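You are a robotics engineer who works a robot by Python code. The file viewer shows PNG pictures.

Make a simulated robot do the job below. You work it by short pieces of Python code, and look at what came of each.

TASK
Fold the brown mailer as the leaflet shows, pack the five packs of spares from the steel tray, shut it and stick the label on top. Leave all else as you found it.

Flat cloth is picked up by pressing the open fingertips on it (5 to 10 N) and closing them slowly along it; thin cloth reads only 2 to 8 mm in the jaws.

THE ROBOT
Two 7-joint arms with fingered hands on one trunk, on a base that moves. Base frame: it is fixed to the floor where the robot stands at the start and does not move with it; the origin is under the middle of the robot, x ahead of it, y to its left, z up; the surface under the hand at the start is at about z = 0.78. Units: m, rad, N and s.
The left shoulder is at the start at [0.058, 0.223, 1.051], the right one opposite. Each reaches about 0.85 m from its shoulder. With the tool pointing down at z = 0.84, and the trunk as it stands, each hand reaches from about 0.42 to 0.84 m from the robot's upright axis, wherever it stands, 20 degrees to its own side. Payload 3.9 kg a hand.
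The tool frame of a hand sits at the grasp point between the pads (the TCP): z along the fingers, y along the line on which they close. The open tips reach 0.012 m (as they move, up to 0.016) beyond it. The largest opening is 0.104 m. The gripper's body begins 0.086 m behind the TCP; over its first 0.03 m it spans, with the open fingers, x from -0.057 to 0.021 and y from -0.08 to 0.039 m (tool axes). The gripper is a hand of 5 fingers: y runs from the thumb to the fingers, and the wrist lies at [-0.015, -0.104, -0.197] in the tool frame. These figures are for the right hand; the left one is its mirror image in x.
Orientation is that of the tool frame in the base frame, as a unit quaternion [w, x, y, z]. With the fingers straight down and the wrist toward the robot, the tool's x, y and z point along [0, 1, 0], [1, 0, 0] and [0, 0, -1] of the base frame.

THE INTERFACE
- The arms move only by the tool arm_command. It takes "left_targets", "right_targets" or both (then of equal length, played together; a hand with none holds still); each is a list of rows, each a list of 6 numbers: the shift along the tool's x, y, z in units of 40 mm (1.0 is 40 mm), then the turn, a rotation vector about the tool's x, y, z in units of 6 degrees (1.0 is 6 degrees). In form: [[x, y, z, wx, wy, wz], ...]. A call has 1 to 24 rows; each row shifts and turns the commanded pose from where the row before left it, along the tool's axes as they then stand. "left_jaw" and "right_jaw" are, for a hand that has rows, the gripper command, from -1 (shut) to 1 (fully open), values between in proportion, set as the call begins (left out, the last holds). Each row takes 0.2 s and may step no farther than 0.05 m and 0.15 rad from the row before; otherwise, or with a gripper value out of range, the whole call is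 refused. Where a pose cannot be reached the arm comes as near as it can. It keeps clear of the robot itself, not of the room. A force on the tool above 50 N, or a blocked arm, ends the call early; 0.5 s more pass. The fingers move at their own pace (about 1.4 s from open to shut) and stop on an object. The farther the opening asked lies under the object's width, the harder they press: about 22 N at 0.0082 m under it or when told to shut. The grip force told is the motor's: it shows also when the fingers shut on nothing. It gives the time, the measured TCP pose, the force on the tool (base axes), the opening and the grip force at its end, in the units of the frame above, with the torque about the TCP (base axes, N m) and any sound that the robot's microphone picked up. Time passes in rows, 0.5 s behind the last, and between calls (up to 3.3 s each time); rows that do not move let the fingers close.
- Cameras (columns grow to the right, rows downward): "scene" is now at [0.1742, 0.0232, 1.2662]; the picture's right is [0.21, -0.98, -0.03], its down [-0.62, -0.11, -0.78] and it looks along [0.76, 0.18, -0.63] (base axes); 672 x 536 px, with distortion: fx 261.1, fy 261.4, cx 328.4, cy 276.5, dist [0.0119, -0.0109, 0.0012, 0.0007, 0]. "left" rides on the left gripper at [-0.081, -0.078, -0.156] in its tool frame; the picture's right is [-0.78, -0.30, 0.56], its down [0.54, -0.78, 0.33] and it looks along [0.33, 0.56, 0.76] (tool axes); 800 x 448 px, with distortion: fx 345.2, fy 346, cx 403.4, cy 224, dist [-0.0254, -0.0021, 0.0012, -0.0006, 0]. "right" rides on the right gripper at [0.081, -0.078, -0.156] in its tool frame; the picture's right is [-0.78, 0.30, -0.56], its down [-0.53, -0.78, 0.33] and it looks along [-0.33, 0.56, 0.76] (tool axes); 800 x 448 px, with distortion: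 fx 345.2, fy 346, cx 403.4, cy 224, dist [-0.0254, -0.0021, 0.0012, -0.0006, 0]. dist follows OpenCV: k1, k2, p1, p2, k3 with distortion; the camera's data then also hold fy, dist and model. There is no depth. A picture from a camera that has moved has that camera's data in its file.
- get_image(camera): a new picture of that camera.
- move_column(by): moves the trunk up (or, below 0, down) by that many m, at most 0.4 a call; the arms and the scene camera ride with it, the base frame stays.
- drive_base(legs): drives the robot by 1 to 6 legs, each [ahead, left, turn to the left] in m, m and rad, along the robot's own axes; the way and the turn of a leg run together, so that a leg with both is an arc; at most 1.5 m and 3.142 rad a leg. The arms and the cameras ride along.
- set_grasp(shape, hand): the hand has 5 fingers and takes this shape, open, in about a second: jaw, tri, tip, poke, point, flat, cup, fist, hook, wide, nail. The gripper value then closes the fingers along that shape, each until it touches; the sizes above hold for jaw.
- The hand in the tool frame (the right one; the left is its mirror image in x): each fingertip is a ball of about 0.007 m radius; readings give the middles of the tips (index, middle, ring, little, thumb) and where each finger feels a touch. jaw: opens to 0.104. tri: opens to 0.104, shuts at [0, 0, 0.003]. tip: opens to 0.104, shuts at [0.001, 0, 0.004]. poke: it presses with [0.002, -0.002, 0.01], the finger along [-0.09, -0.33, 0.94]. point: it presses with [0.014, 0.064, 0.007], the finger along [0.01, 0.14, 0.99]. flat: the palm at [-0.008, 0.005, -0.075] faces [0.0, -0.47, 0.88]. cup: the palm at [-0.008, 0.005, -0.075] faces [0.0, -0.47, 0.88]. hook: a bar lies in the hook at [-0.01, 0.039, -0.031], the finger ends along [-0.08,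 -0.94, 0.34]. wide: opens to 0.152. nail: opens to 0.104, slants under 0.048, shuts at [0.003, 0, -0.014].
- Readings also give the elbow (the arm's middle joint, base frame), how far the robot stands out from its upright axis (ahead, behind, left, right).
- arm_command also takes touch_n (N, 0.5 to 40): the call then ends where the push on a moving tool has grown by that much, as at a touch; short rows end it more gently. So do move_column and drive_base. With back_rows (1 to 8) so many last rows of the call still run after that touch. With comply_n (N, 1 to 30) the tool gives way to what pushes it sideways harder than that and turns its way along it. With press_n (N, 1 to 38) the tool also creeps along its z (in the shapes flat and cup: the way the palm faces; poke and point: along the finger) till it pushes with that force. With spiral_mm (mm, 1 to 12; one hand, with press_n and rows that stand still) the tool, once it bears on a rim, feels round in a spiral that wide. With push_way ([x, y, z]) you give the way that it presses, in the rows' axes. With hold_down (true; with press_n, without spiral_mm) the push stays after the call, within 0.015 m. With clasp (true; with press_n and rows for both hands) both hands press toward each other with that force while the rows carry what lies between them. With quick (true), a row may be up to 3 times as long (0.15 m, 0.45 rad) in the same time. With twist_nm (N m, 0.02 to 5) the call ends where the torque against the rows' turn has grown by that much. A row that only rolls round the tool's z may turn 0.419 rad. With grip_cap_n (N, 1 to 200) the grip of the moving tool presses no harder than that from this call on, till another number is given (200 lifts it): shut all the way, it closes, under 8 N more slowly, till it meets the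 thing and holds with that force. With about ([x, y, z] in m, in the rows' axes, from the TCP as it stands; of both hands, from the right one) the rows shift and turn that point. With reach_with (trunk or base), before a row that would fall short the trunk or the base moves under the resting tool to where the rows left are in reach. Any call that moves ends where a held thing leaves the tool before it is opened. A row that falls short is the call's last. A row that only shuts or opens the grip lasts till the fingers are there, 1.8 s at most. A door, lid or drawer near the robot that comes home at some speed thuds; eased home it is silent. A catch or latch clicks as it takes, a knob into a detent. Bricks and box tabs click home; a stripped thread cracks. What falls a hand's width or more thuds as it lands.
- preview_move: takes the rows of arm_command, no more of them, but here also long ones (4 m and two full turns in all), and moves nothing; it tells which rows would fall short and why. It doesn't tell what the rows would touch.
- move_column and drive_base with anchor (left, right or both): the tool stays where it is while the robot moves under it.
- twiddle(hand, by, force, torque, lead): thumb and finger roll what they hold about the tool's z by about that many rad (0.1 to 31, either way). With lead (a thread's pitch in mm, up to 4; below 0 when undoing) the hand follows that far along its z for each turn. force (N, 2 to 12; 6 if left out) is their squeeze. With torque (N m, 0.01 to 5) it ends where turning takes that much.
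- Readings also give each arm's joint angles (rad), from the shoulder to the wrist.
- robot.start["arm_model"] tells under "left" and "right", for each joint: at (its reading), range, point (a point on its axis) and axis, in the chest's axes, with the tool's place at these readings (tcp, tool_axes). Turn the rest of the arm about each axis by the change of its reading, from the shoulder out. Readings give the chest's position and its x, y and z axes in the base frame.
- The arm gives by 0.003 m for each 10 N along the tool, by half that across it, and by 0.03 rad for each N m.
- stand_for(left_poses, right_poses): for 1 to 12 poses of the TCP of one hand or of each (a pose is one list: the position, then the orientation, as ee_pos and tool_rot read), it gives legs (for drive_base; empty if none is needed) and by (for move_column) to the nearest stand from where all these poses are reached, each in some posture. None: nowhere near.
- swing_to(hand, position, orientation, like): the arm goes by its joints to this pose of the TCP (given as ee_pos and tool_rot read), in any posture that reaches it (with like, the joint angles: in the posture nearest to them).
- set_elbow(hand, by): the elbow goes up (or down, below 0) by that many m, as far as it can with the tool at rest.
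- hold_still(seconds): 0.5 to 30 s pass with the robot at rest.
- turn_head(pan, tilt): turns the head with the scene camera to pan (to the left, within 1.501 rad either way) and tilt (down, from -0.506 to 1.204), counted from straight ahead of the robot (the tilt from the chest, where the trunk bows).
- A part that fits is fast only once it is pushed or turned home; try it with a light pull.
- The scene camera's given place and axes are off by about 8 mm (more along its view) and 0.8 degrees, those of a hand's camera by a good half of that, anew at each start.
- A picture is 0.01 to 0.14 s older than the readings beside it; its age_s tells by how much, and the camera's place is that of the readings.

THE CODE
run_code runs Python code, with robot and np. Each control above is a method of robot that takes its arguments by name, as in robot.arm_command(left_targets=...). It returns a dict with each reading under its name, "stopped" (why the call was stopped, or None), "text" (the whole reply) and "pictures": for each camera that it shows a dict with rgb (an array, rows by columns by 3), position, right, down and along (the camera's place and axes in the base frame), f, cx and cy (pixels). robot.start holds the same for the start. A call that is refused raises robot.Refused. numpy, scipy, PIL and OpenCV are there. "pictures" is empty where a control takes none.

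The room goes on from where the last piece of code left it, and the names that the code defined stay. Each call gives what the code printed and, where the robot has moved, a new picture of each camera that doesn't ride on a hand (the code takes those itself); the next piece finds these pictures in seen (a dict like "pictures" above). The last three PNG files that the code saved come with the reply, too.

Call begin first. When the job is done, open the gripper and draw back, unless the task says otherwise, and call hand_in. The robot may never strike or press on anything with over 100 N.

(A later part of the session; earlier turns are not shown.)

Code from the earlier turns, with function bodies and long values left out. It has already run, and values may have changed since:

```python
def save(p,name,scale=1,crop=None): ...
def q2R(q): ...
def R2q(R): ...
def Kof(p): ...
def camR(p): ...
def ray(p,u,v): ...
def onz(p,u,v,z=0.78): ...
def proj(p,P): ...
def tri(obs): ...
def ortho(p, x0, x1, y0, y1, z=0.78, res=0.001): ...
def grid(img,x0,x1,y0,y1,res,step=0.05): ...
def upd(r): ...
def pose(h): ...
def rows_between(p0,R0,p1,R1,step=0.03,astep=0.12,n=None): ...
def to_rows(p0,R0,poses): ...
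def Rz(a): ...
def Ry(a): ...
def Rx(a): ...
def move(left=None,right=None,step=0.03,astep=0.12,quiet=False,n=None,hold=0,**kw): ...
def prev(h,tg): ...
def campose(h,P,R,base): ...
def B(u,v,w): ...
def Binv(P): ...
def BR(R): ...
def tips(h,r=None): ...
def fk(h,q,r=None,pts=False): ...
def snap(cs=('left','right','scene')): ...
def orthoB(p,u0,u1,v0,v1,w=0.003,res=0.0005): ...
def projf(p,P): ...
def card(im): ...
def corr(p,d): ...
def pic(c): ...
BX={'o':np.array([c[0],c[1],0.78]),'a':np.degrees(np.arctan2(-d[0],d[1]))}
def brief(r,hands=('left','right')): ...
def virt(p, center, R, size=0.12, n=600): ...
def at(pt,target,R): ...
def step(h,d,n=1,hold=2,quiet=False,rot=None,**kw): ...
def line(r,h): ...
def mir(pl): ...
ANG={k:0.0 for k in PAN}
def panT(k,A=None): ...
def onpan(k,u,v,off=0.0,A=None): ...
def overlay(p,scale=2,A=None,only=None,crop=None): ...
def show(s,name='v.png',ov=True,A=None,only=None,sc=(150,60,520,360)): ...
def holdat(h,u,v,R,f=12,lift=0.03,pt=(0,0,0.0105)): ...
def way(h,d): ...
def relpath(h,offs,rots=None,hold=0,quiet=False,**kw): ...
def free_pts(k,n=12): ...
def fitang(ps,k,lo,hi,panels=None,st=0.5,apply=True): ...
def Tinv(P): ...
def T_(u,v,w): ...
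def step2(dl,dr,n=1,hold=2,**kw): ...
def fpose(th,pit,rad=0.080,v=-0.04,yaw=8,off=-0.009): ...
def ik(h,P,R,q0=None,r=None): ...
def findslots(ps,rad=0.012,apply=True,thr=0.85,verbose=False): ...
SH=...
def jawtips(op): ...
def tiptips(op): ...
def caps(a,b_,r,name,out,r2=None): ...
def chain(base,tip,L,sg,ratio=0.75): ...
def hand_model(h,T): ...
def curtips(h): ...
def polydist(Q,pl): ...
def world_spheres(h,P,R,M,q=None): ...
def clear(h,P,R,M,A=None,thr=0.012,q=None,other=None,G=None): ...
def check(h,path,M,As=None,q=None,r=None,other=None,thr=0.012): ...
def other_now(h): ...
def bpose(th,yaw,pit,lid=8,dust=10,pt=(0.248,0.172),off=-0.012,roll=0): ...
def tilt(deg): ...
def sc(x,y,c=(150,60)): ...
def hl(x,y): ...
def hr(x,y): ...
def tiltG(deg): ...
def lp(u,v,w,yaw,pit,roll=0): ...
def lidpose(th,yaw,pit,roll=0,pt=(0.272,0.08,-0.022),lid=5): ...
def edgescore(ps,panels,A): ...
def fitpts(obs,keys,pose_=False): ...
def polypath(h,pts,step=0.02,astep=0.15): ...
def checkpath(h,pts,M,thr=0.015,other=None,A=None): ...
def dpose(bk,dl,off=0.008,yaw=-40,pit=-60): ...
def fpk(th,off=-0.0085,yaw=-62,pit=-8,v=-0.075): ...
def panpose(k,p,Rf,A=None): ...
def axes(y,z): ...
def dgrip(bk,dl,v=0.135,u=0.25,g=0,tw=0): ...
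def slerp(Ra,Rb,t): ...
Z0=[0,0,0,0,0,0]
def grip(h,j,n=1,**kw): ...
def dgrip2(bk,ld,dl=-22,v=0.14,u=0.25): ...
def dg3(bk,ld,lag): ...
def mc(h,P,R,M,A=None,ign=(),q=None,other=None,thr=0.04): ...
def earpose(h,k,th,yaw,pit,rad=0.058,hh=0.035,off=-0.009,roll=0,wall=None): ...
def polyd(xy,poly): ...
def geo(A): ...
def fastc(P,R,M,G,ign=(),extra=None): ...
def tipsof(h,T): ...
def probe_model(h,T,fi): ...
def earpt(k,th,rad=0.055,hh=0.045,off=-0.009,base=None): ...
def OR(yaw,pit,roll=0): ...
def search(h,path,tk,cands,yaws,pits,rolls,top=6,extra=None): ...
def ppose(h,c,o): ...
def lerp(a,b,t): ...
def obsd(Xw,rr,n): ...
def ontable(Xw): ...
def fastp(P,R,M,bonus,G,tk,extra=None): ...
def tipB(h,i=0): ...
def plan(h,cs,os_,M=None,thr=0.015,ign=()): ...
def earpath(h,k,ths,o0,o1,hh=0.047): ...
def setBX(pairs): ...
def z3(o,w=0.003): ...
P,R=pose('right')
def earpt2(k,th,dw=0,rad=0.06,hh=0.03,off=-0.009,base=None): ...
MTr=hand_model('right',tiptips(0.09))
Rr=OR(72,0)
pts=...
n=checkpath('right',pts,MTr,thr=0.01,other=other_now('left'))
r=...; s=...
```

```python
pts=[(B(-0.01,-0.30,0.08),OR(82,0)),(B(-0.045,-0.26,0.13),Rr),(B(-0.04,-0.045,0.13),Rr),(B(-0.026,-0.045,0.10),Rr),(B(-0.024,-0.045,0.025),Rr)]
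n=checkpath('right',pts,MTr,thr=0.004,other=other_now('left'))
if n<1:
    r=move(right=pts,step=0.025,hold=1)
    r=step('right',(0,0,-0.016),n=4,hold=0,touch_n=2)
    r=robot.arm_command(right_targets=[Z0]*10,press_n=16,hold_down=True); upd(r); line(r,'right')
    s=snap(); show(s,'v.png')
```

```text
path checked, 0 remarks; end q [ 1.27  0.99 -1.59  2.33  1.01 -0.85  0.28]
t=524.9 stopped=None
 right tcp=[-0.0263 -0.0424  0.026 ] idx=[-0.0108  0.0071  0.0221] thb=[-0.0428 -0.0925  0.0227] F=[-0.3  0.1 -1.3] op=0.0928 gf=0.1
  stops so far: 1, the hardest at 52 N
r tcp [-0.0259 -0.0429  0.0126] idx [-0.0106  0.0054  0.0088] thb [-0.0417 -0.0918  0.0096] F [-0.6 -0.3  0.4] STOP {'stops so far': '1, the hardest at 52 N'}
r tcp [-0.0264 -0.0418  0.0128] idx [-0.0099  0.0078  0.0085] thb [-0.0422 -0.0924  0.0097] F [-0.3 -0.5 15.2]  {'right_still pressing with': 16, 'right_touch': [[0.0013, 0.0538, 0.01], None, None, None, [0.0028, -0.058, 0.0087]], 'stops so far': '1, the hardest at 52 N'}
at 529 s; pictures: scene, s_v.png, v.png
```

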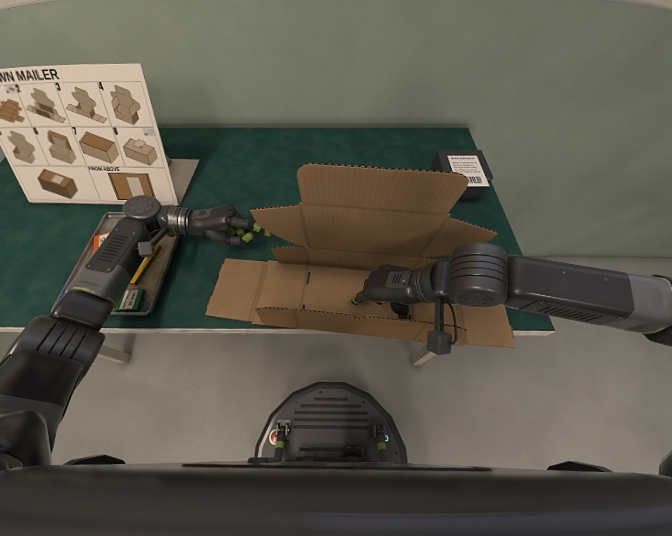

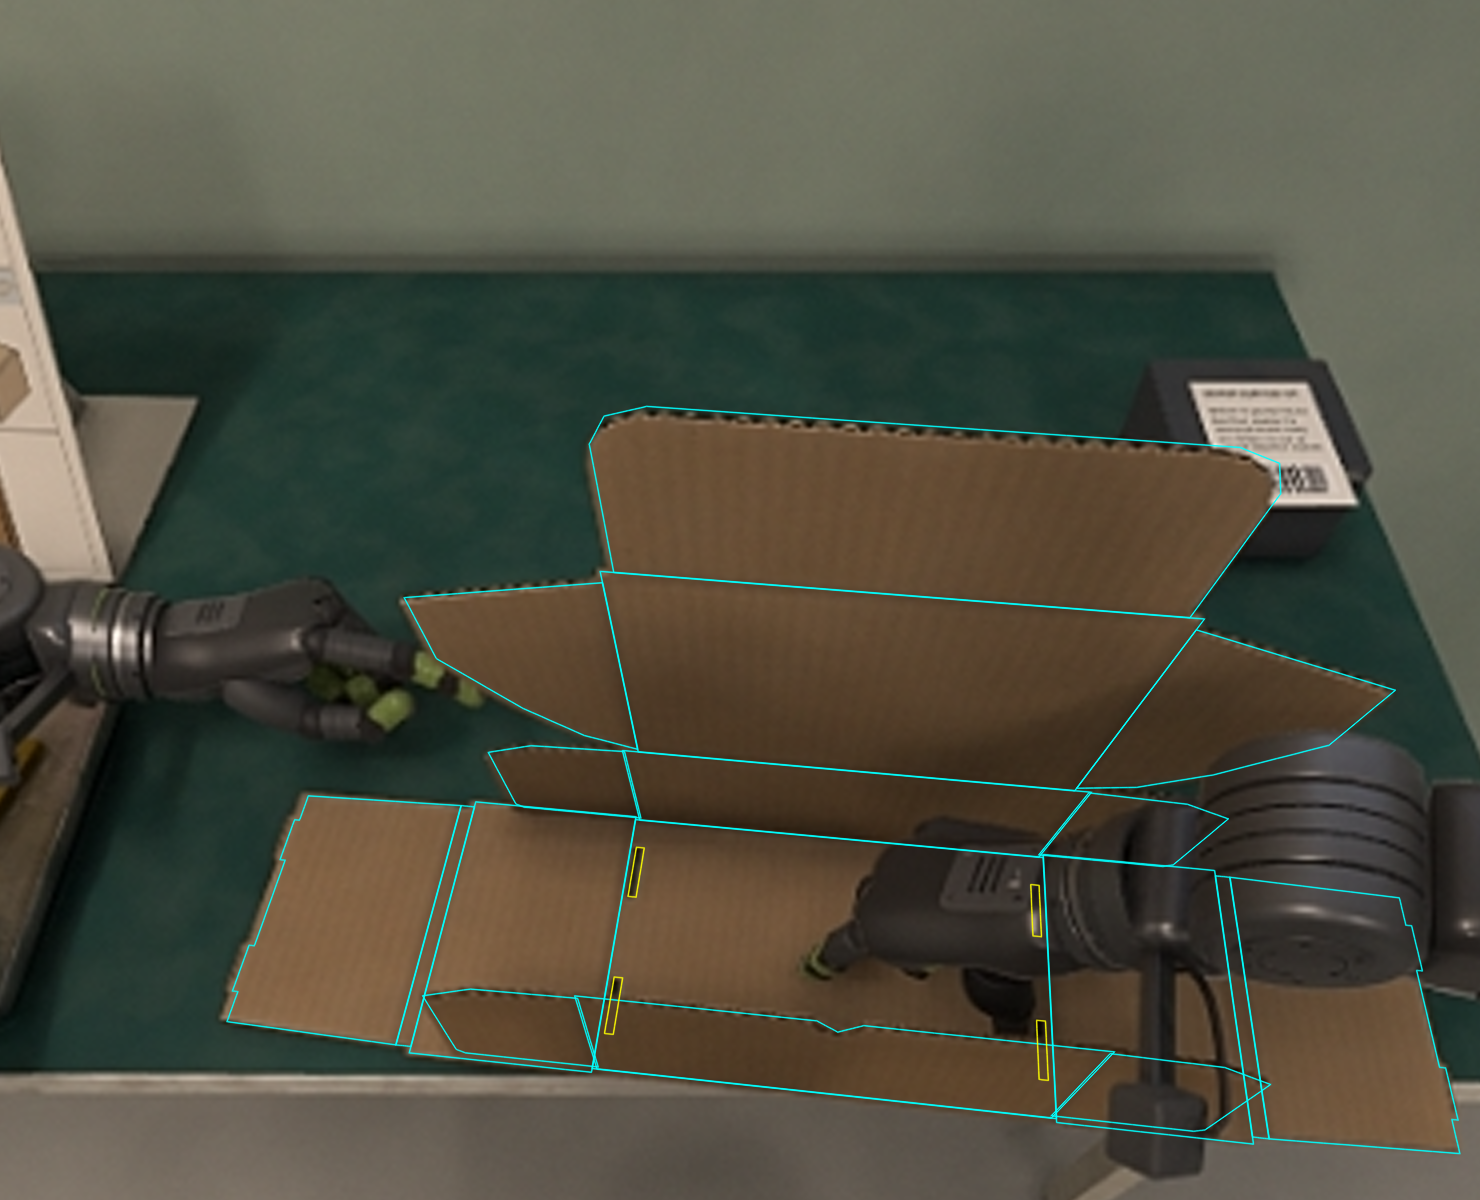

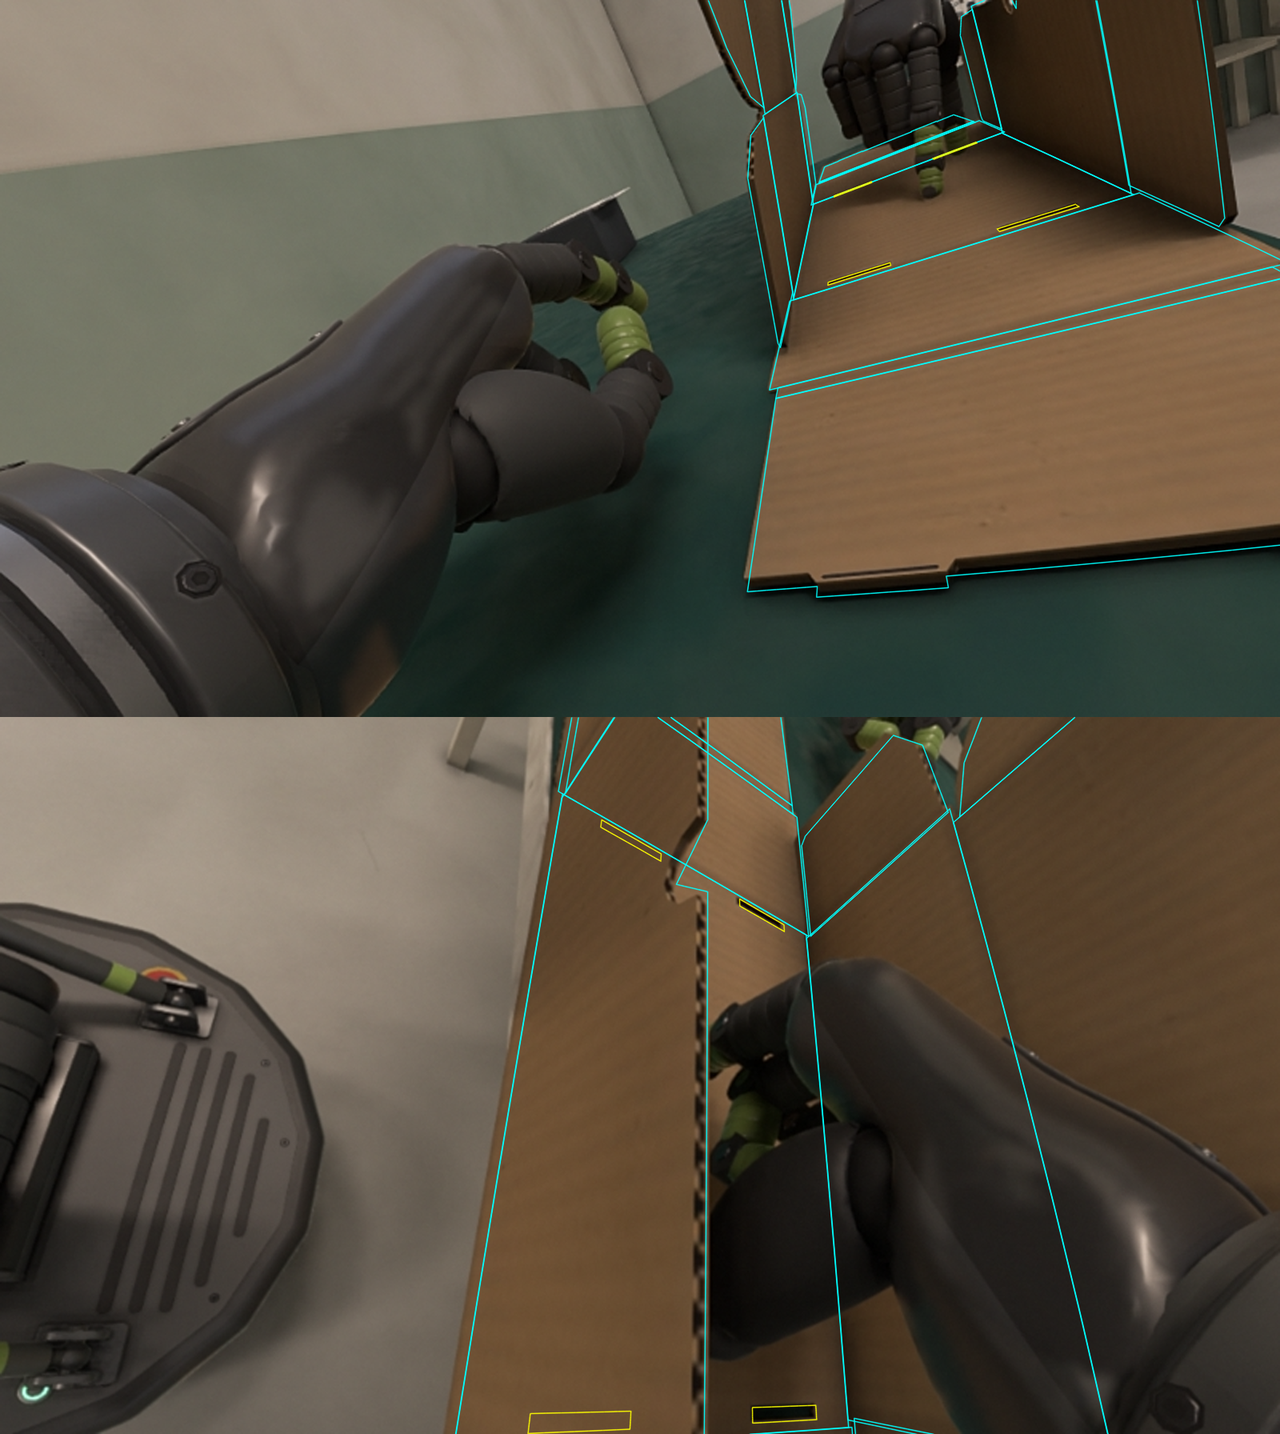

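```python
BX['o']=B(0,0.0015,0)
MPt={h:probe_model(h,'point',0) for h in ('left','right')}
def lidpt(bk,off=0.009,u=0.225,v=0.09):
    A=dict(ANG,back=bk); return B(*onpan('lid',u,v,off,A)),A
oth=other_now('right')
print([np.shape(x) for x in oth])
search('left',[lidpt(100.5,0.03),lidpt(100.5),lidpt(82)],['lid'],[('point',0)],range(0,-91,-15),(-15,-30,-45,-60),(-60,-30,0,30),top=6,extra=oth)
print(tipB('left'))
```

```text
[(145,), (145, 3), (145,)]
point 0 (np.float64(11.7), 0, -15, -30, 'index3/dL@2')
point 0 (np.float64(11.7), 0, -30, -30, 'index3/dL@2')
point 0 (np.float64(11.7), 0, -30, -60, 'index3/dL@2')
point 0 (np.float64(11.7), -15, -30, -60, 'index3/dL@2')
point 0 (np.float64(11.7), -15, -45, -60, 'index3/dL@2')
point 0 (np.float64(11.7), -15, -60, 30, 'index3/dL@2')
[0.11585704 0.20735497 0.05810249]
at 529 s; pictures: none, as the robot has not moved
```

```python
def Fb(r,h): return Rz(-BX['a'])@np.array(r[h+'_contact_force'])
def gmove(h,poses,step=0.01,fmax=5,astep=0.1,hold=2,**kw):
    r=move(**{h:poses},step=step,astep=astep,hold=hold,touch_n=fmax,quiet=True,**kw)
    P,R=pose(h); tp=r[h+'_fingertips']
    print('stop' if r['stopped'] else 'ok',r['stopped'] or '','idx',np.round(Binv(P+R@np.array(tp[0])),4),'thb',np.round(Binv(P+R@np.array(tp[4])),3),'Fbox',np.round(Fb(r,h),1),'touch',[i for i,t in enumerate(r.get(h+'_touch') or []) if t],[l for l in r['text'].split('\n') if 'reach' in l or 'sound' in l.lower() or 'click' in l])
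    return r
oL=(-45,-45,-15); ocur=(-92,-39,-27)
pts=[ppose('left',B(0.11,0.235,0.07),(-85,-39,-27)),ppose('left',B(0.0,0.235,0.10),(-60,-42,-20)),ppose('left',B(-0.01,0.16,0.14),oL),ppose('left',lidpt(100.5,0.03)[0],oL)]
n=checkpath('left',pts,MPt['left'][0],thr=0.01,other=oth)
if n==0:
    r=move(left=pts,step=0.02,hold=1,quiet=True)
    r=gmove('left',[ppose('left',lidpt(b)[0],oL) for b in (100,91,82)],fmax=4)
    s1=snap(['scene','right'])
    r=move(left=[ppose('left',lidpt(95,0.02)[0],oL)],step=0.012,hold=3,quiet=True)
    s=snap(); print(fitang(s,'back',80,102,['back','ebL','ebR','lid','tuck','dR'])); show(s,'v.png')
```

```text
path checked, 0 remarks; end q [ 0.25  1.06 -0.89  2.48  2.69  0.48 -1.75]
ok  idx [0.0854 0.093  0.1457] thb [0.048 0.113 0.144] Fbox [-0.2  0.   1. ] touch [] []
back -> 86.5 score 91.3 median 44.4
86.5
at 539 s; pictures: scene, s_v.png, v.png
```

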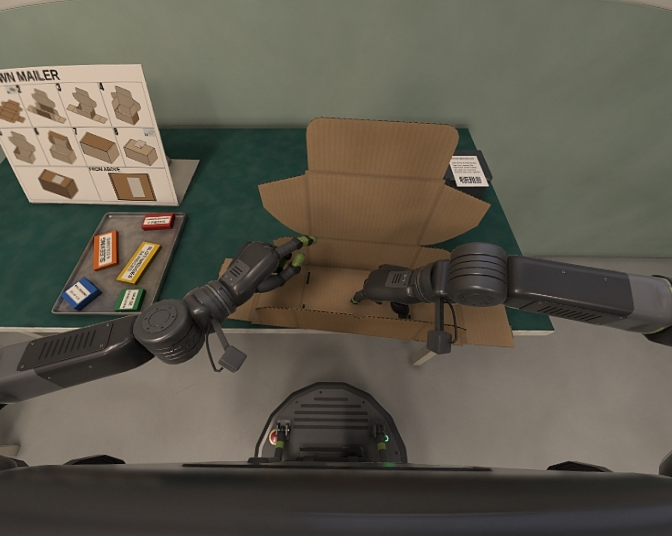

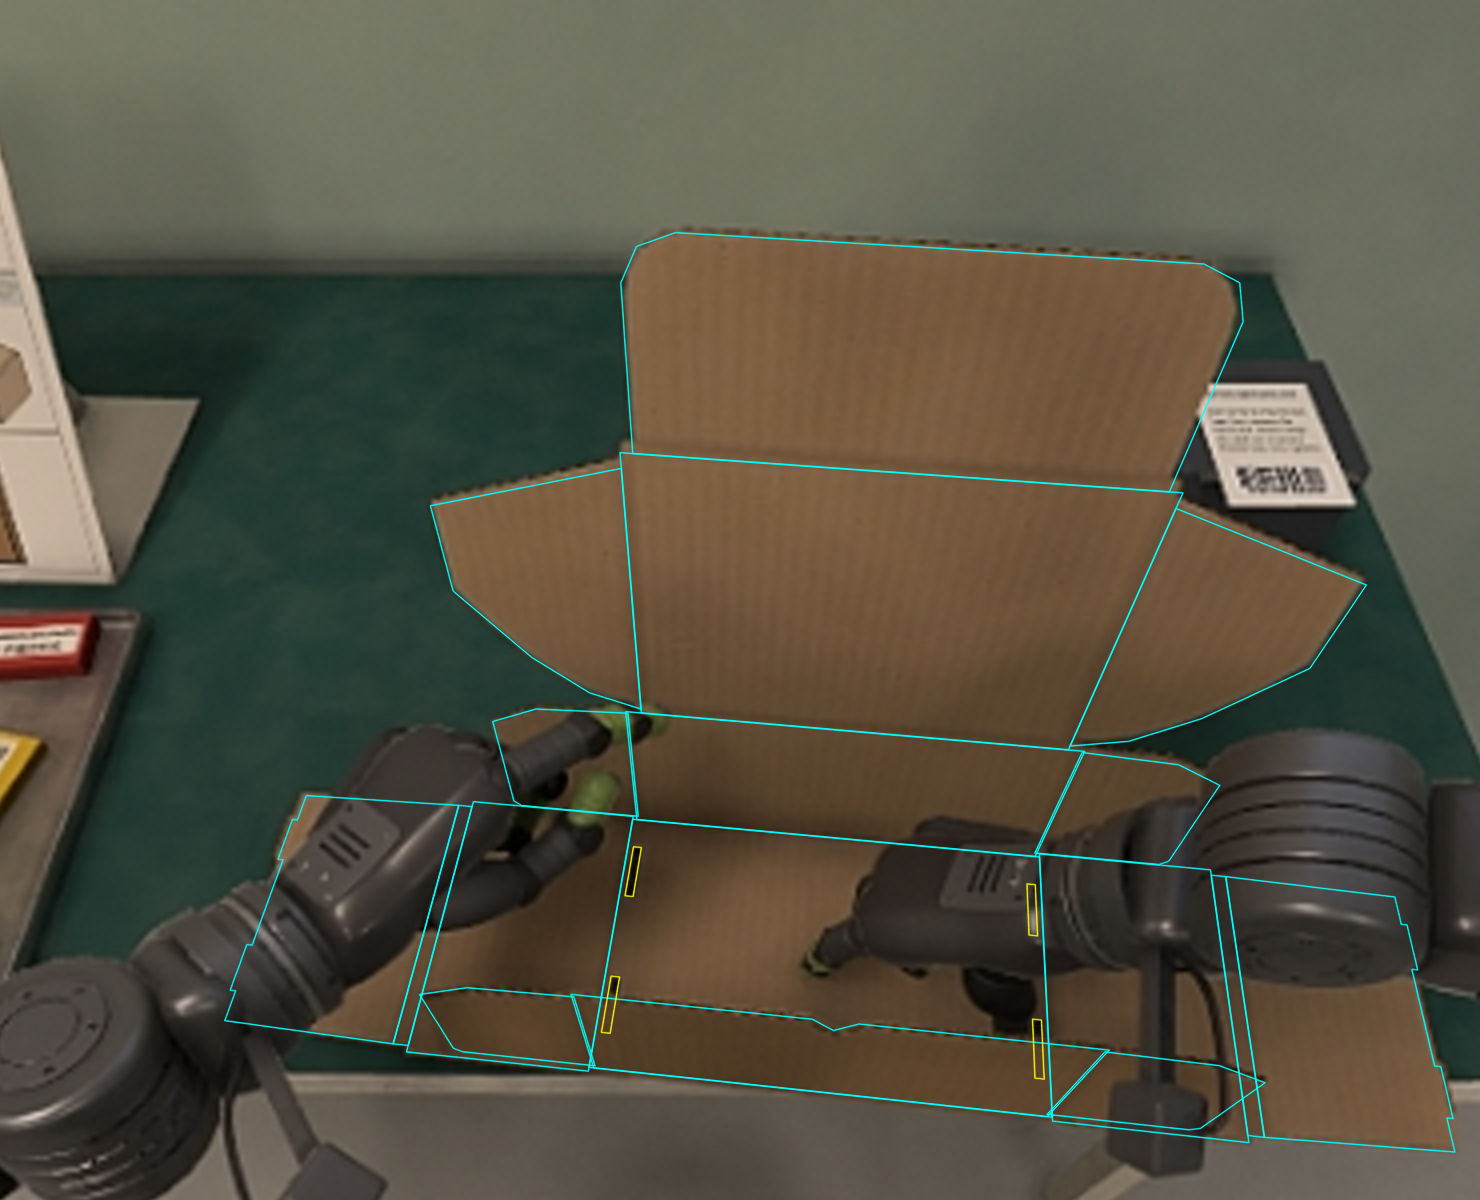

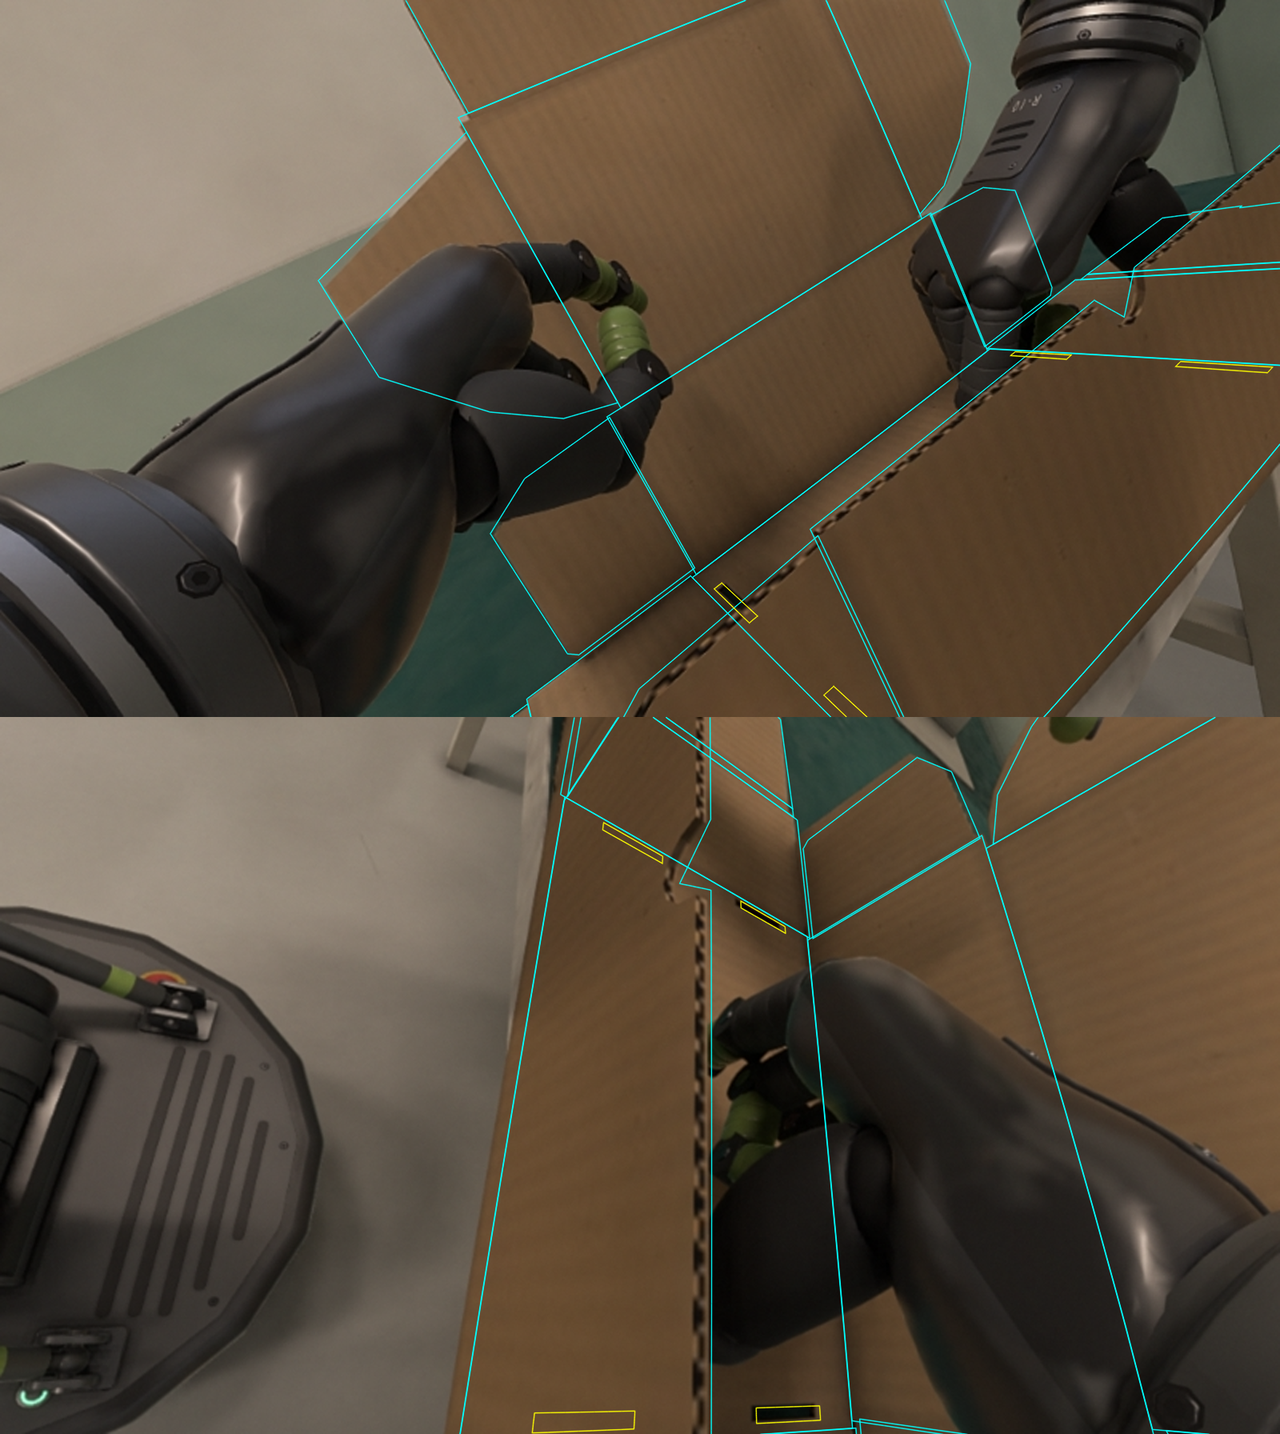

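```python
ANG['back']=86; ANG['front']=89.5
for ths in ((0,15,30,50),(50,70,95,130)):
    print(ths)
    path=[earpt2('ebL',th,dw=6 if th>0 else 0,hh=0.022) for th in ths]
    if ths[0]==0: path=[(B(0.105,0.174,0.024),dict(ANG)),(B(0.10,0.2,0.05),dict(ANG))]+path
    search('left',path,['ebL'],[('point',0)],range(-75,-151,-15),(-10,-20,-30,-40,-50),(-90,-75,-60,-45,-30,-15,0),top=8,extra=oth)
```

```text
(0, 15, 30, 50)
point 0 (np.float64(14.2), -150, -30, -75, 'index3/oL@5')
point 0 (np.float64(13.9), -150, -20, -45, 'index2/ebL@2')
point 0 (np.float64(13.2), -150, -30, -60, 'middle2/iL@5')
point 0 (np.float64(13.1), -150, -40, -90, 'thumb3/ebL@2')
point 0 (np.float64(12.9), -135, -20, -30, 'index2/ebL@2')
point 0 (np.float64(12.7), -120, -20, 0, 'index2/ebL@2')
point 0 (np.float64(12.4), -135, -30, -60, 'index2/ebL@2')
point 0 (np.float64(11.9), -150, -30, -90, 'thumb3/ebL@2')
(50, 70, 95, 130)
point 0 (np.float64(13.5), -75, -20, 0, 'index3/oL@2')
point 0 (np.float64(13.5), -75, -20, -15, 'index3/oL@2')
point 0 (np.float64(13.5), -90, -20, -15, 'index3/oL@2')
point 0 (np.float64(13.5), -90, -20, -30, 'index3/oL@2')
point 0 (np.float64(13.5), -90, -20, -45, 'index3/oL@2')
point 0 (np.float64(13.5), -105, -20, -30, 'index3/oL@2')
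point 0 (np.float64(13.5), -105, -20, -45, 'index3/oL@2')
point 0 (np.float64(13.5), -105, -20, -60, 'index3/oL@2')
at 539 s; pictures: none, as the robot has not moved
```

```python
o0=(-135,-26,-52); o1=(-100,-22,-40)
def earp(h,k,ths,o0,o1,hh=0.022,dw=6):
    cs=[];os_=[]
    for th in ths:
        rad=np.interp(th,[0,85,130],[0.06,0.057,0.064])
        cs.append(earpt2(k,th,dw=dw*min(1,th/20),hh=hh,rad=rad)); os_.append(lerp(o0,o1,np.clip((th-35)/70,0,1)))
    return cs,os_
pre=[ppose('left',B(0.0,0.16,0.14),oL),ppose('left',B(0.02,0.235,0.11),(-70,-38,-25)),ppose('left',B(0.10,0.225,0.07),(-112,-30,-45)),ppose('left',B(0.108,0.195,0.04),o0),ppose('left',B(0.10,0.174,0.025),o0)]
n=checkpath('left',pre,MPt['left'][0],thr=0.01,other=oth)
pp=plan('left',*earp('left','ebL',(0,15,35,55,75,95,115,130),o0,o1))
if n==0:
    r=move(left=pre,step=0.02,hold=1,quiet=True); print(r['stopped'],tipB('left'))
    r=gmove('left',pp[:3],fmax=4)
    s=snap(); show(s,'v.png',A=dict(ANG,ebL=35,back=92))
```

```text
path checked, 0 remarks; end q [ 1.22  0.7  -1.41  1.07 -0.79  1.34  1.83]
[0.086 0.174 0.023]  [ 1.3  0.8 -1.5  1.2  2.4 -1.3 -1.3] index3/ebL:1 index2/ebL:4 index1/ebL:12 index3/oL:15
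[0.069 0.174 0.024]  [ 1.3  0.8 -1.5  1.3  2.4 -1.2 -1.3] index3/ebL:1 index2/ebL:7 index3/oL:14
[0.048 0.167 0.023]  [ 1.2  0.9 -1.5  1.4  2.4 -1.2 -1.3] index3/ebL:1 index2/ebL:9 index3/oL:13 middle2/iL:13 middle3/iL:14
[0.032 0.155 0.023]  [ 1.2  1.  -1.5  1.6  2.4 -1.  -1.2] index3/ebL:1 index2/ebL:10 index3/oL:12 middle2/iL:13 middle3/iL:14 index3/table:15
[0.022 0.138 0.022]  [ 1.2  1.1 -1.6  1.8  2.3 -0.7 -1.1] index3/ebL:1 index2/ebL:9 index3/oL:12 middle2/sL:14 middle2/iL:14 index3/table:14 middle3/sL:14
[0.016 0.118 0.022]  [ 1.2  1.1 -1.6  1.9  2.2 -0.5 -0.9] index3/ebL:1 index2/ebL:9 index3/oL:12 index3/base:12 index3/table:14 middle2/oL:14 middle3/oL:15
[0.015 0.096 0.022]  [ 1.3  1.1 -1.8  2.   2.  -0.4 -0.7] index3/ebL:1 index2/ebL:8 index3/base:12 index3/table:14 middle2/oL:15
[0.02  0.08  0.022]  [ 1.3  1.  -1.8  2.   1.9 -0.3 -0.6] index3/ebL:1 index2/ebL:7 index3/base:12 index3/table:14 middle2/oL:15
None [0.10004547 0.17333793 0.02191242]
ok  idx [0.0509 0.1696 0.0227] thb [0.05  0.208 0.04 ] Fbox [ 2.3  0.7 -0.3] touch [0] []
at 548 s; pictures: scene, s_v.png, v.png
```

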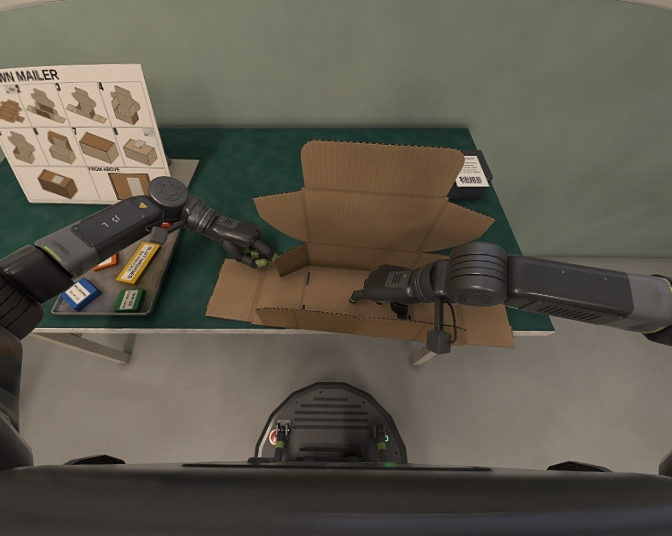

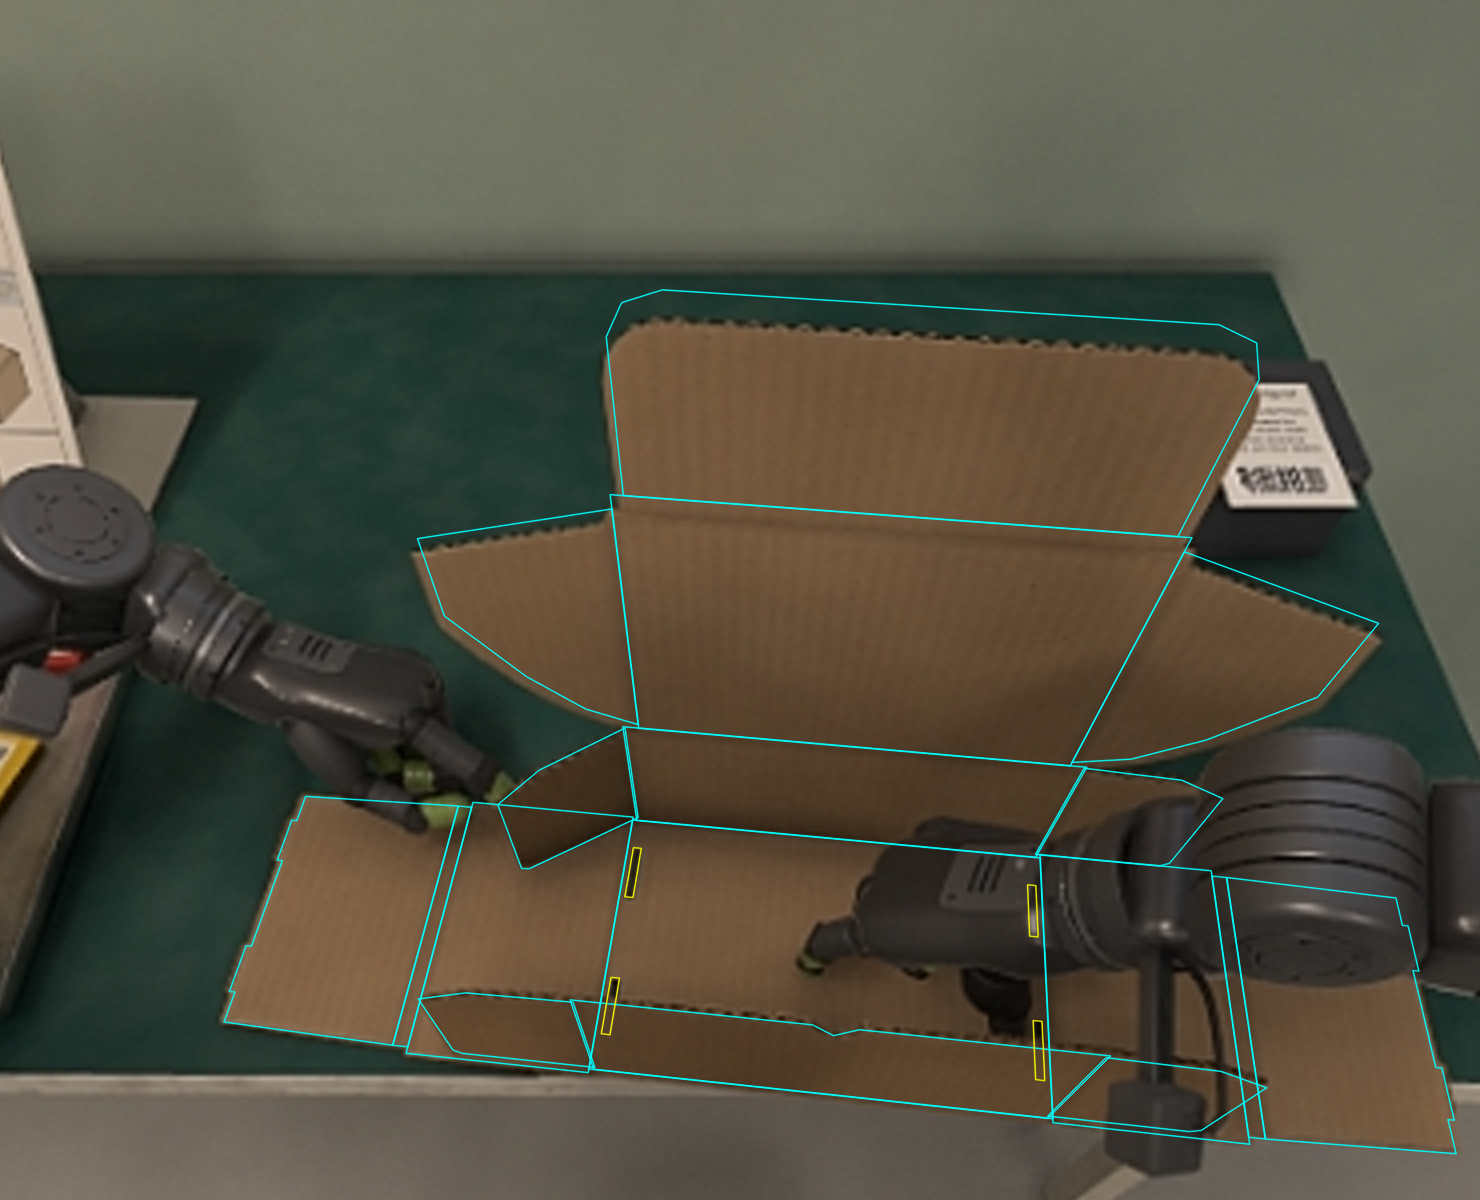

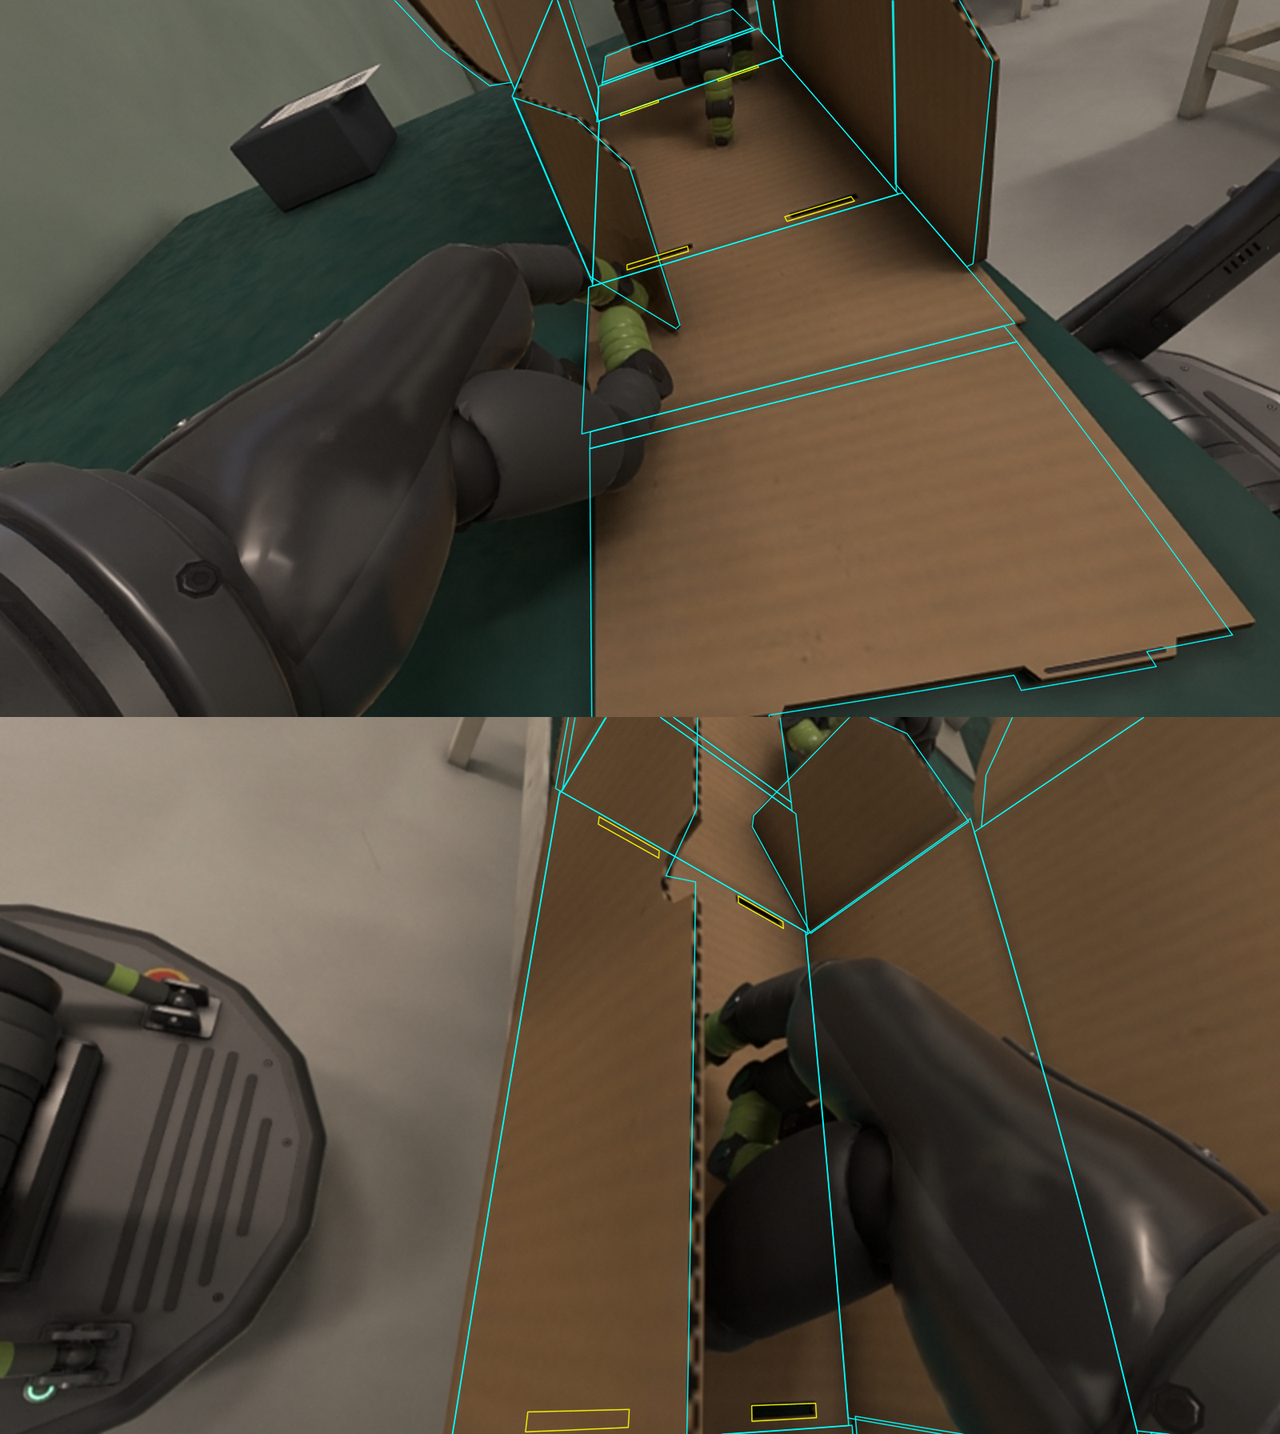

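```python
def earposes(h,k,ths,o0,o1,**kw):
    cs,os_=earp(h,k,ths,o0,o1,**kw); return [ppose(h,c,o) for (c,A),o in zip(cs,os_)]
r=gmove('left',earposes('left','ebL',(50,65,80,95),o0,o1,dw=5),fmax=4)
if not r['stopped']:
    r=gmove('left',earposes('left','ebL',(108,122),o0,o1,dw=2),fmax=4)
    s1=snap(); fitang(s1,'ebL',105,135,['ebL'],apply=False)
    r=move(left=earposes('left','ebL',(105,90),o0,o1,dw=2)+[ppose('left',B(0.018,0.155,0.025),o1)],step=0.012,hold=2,quiet=True)
s=snap(); ANG['ebL']=88; print(fitang(s,'back',80,102,['back','ebR','lid','tuck','dR'])); fitang(s,'ebL',70,110,['ebL']); show(s,'v.png')
```

```text
ok  idx [0.0106 0.1193 0.0209] thb [-0.004  0.156  0.037] Fbox [-0.3  1.   0.7] touch [0] []
ok  idx [0.0175 0.0944 0.0229] thb [0.001 0.128 0.04 ] Fbox [-0.1  0.4  0. ] touch [0] []
ebL -> 115.5 score 12.8 median 8.9
back -> 92.0 score 67.5 median 28.9
92.0
ebL -> 77.5 score 19.3 median 9.2
at 556 s; pictures: scene, s_v.png, v.png
```

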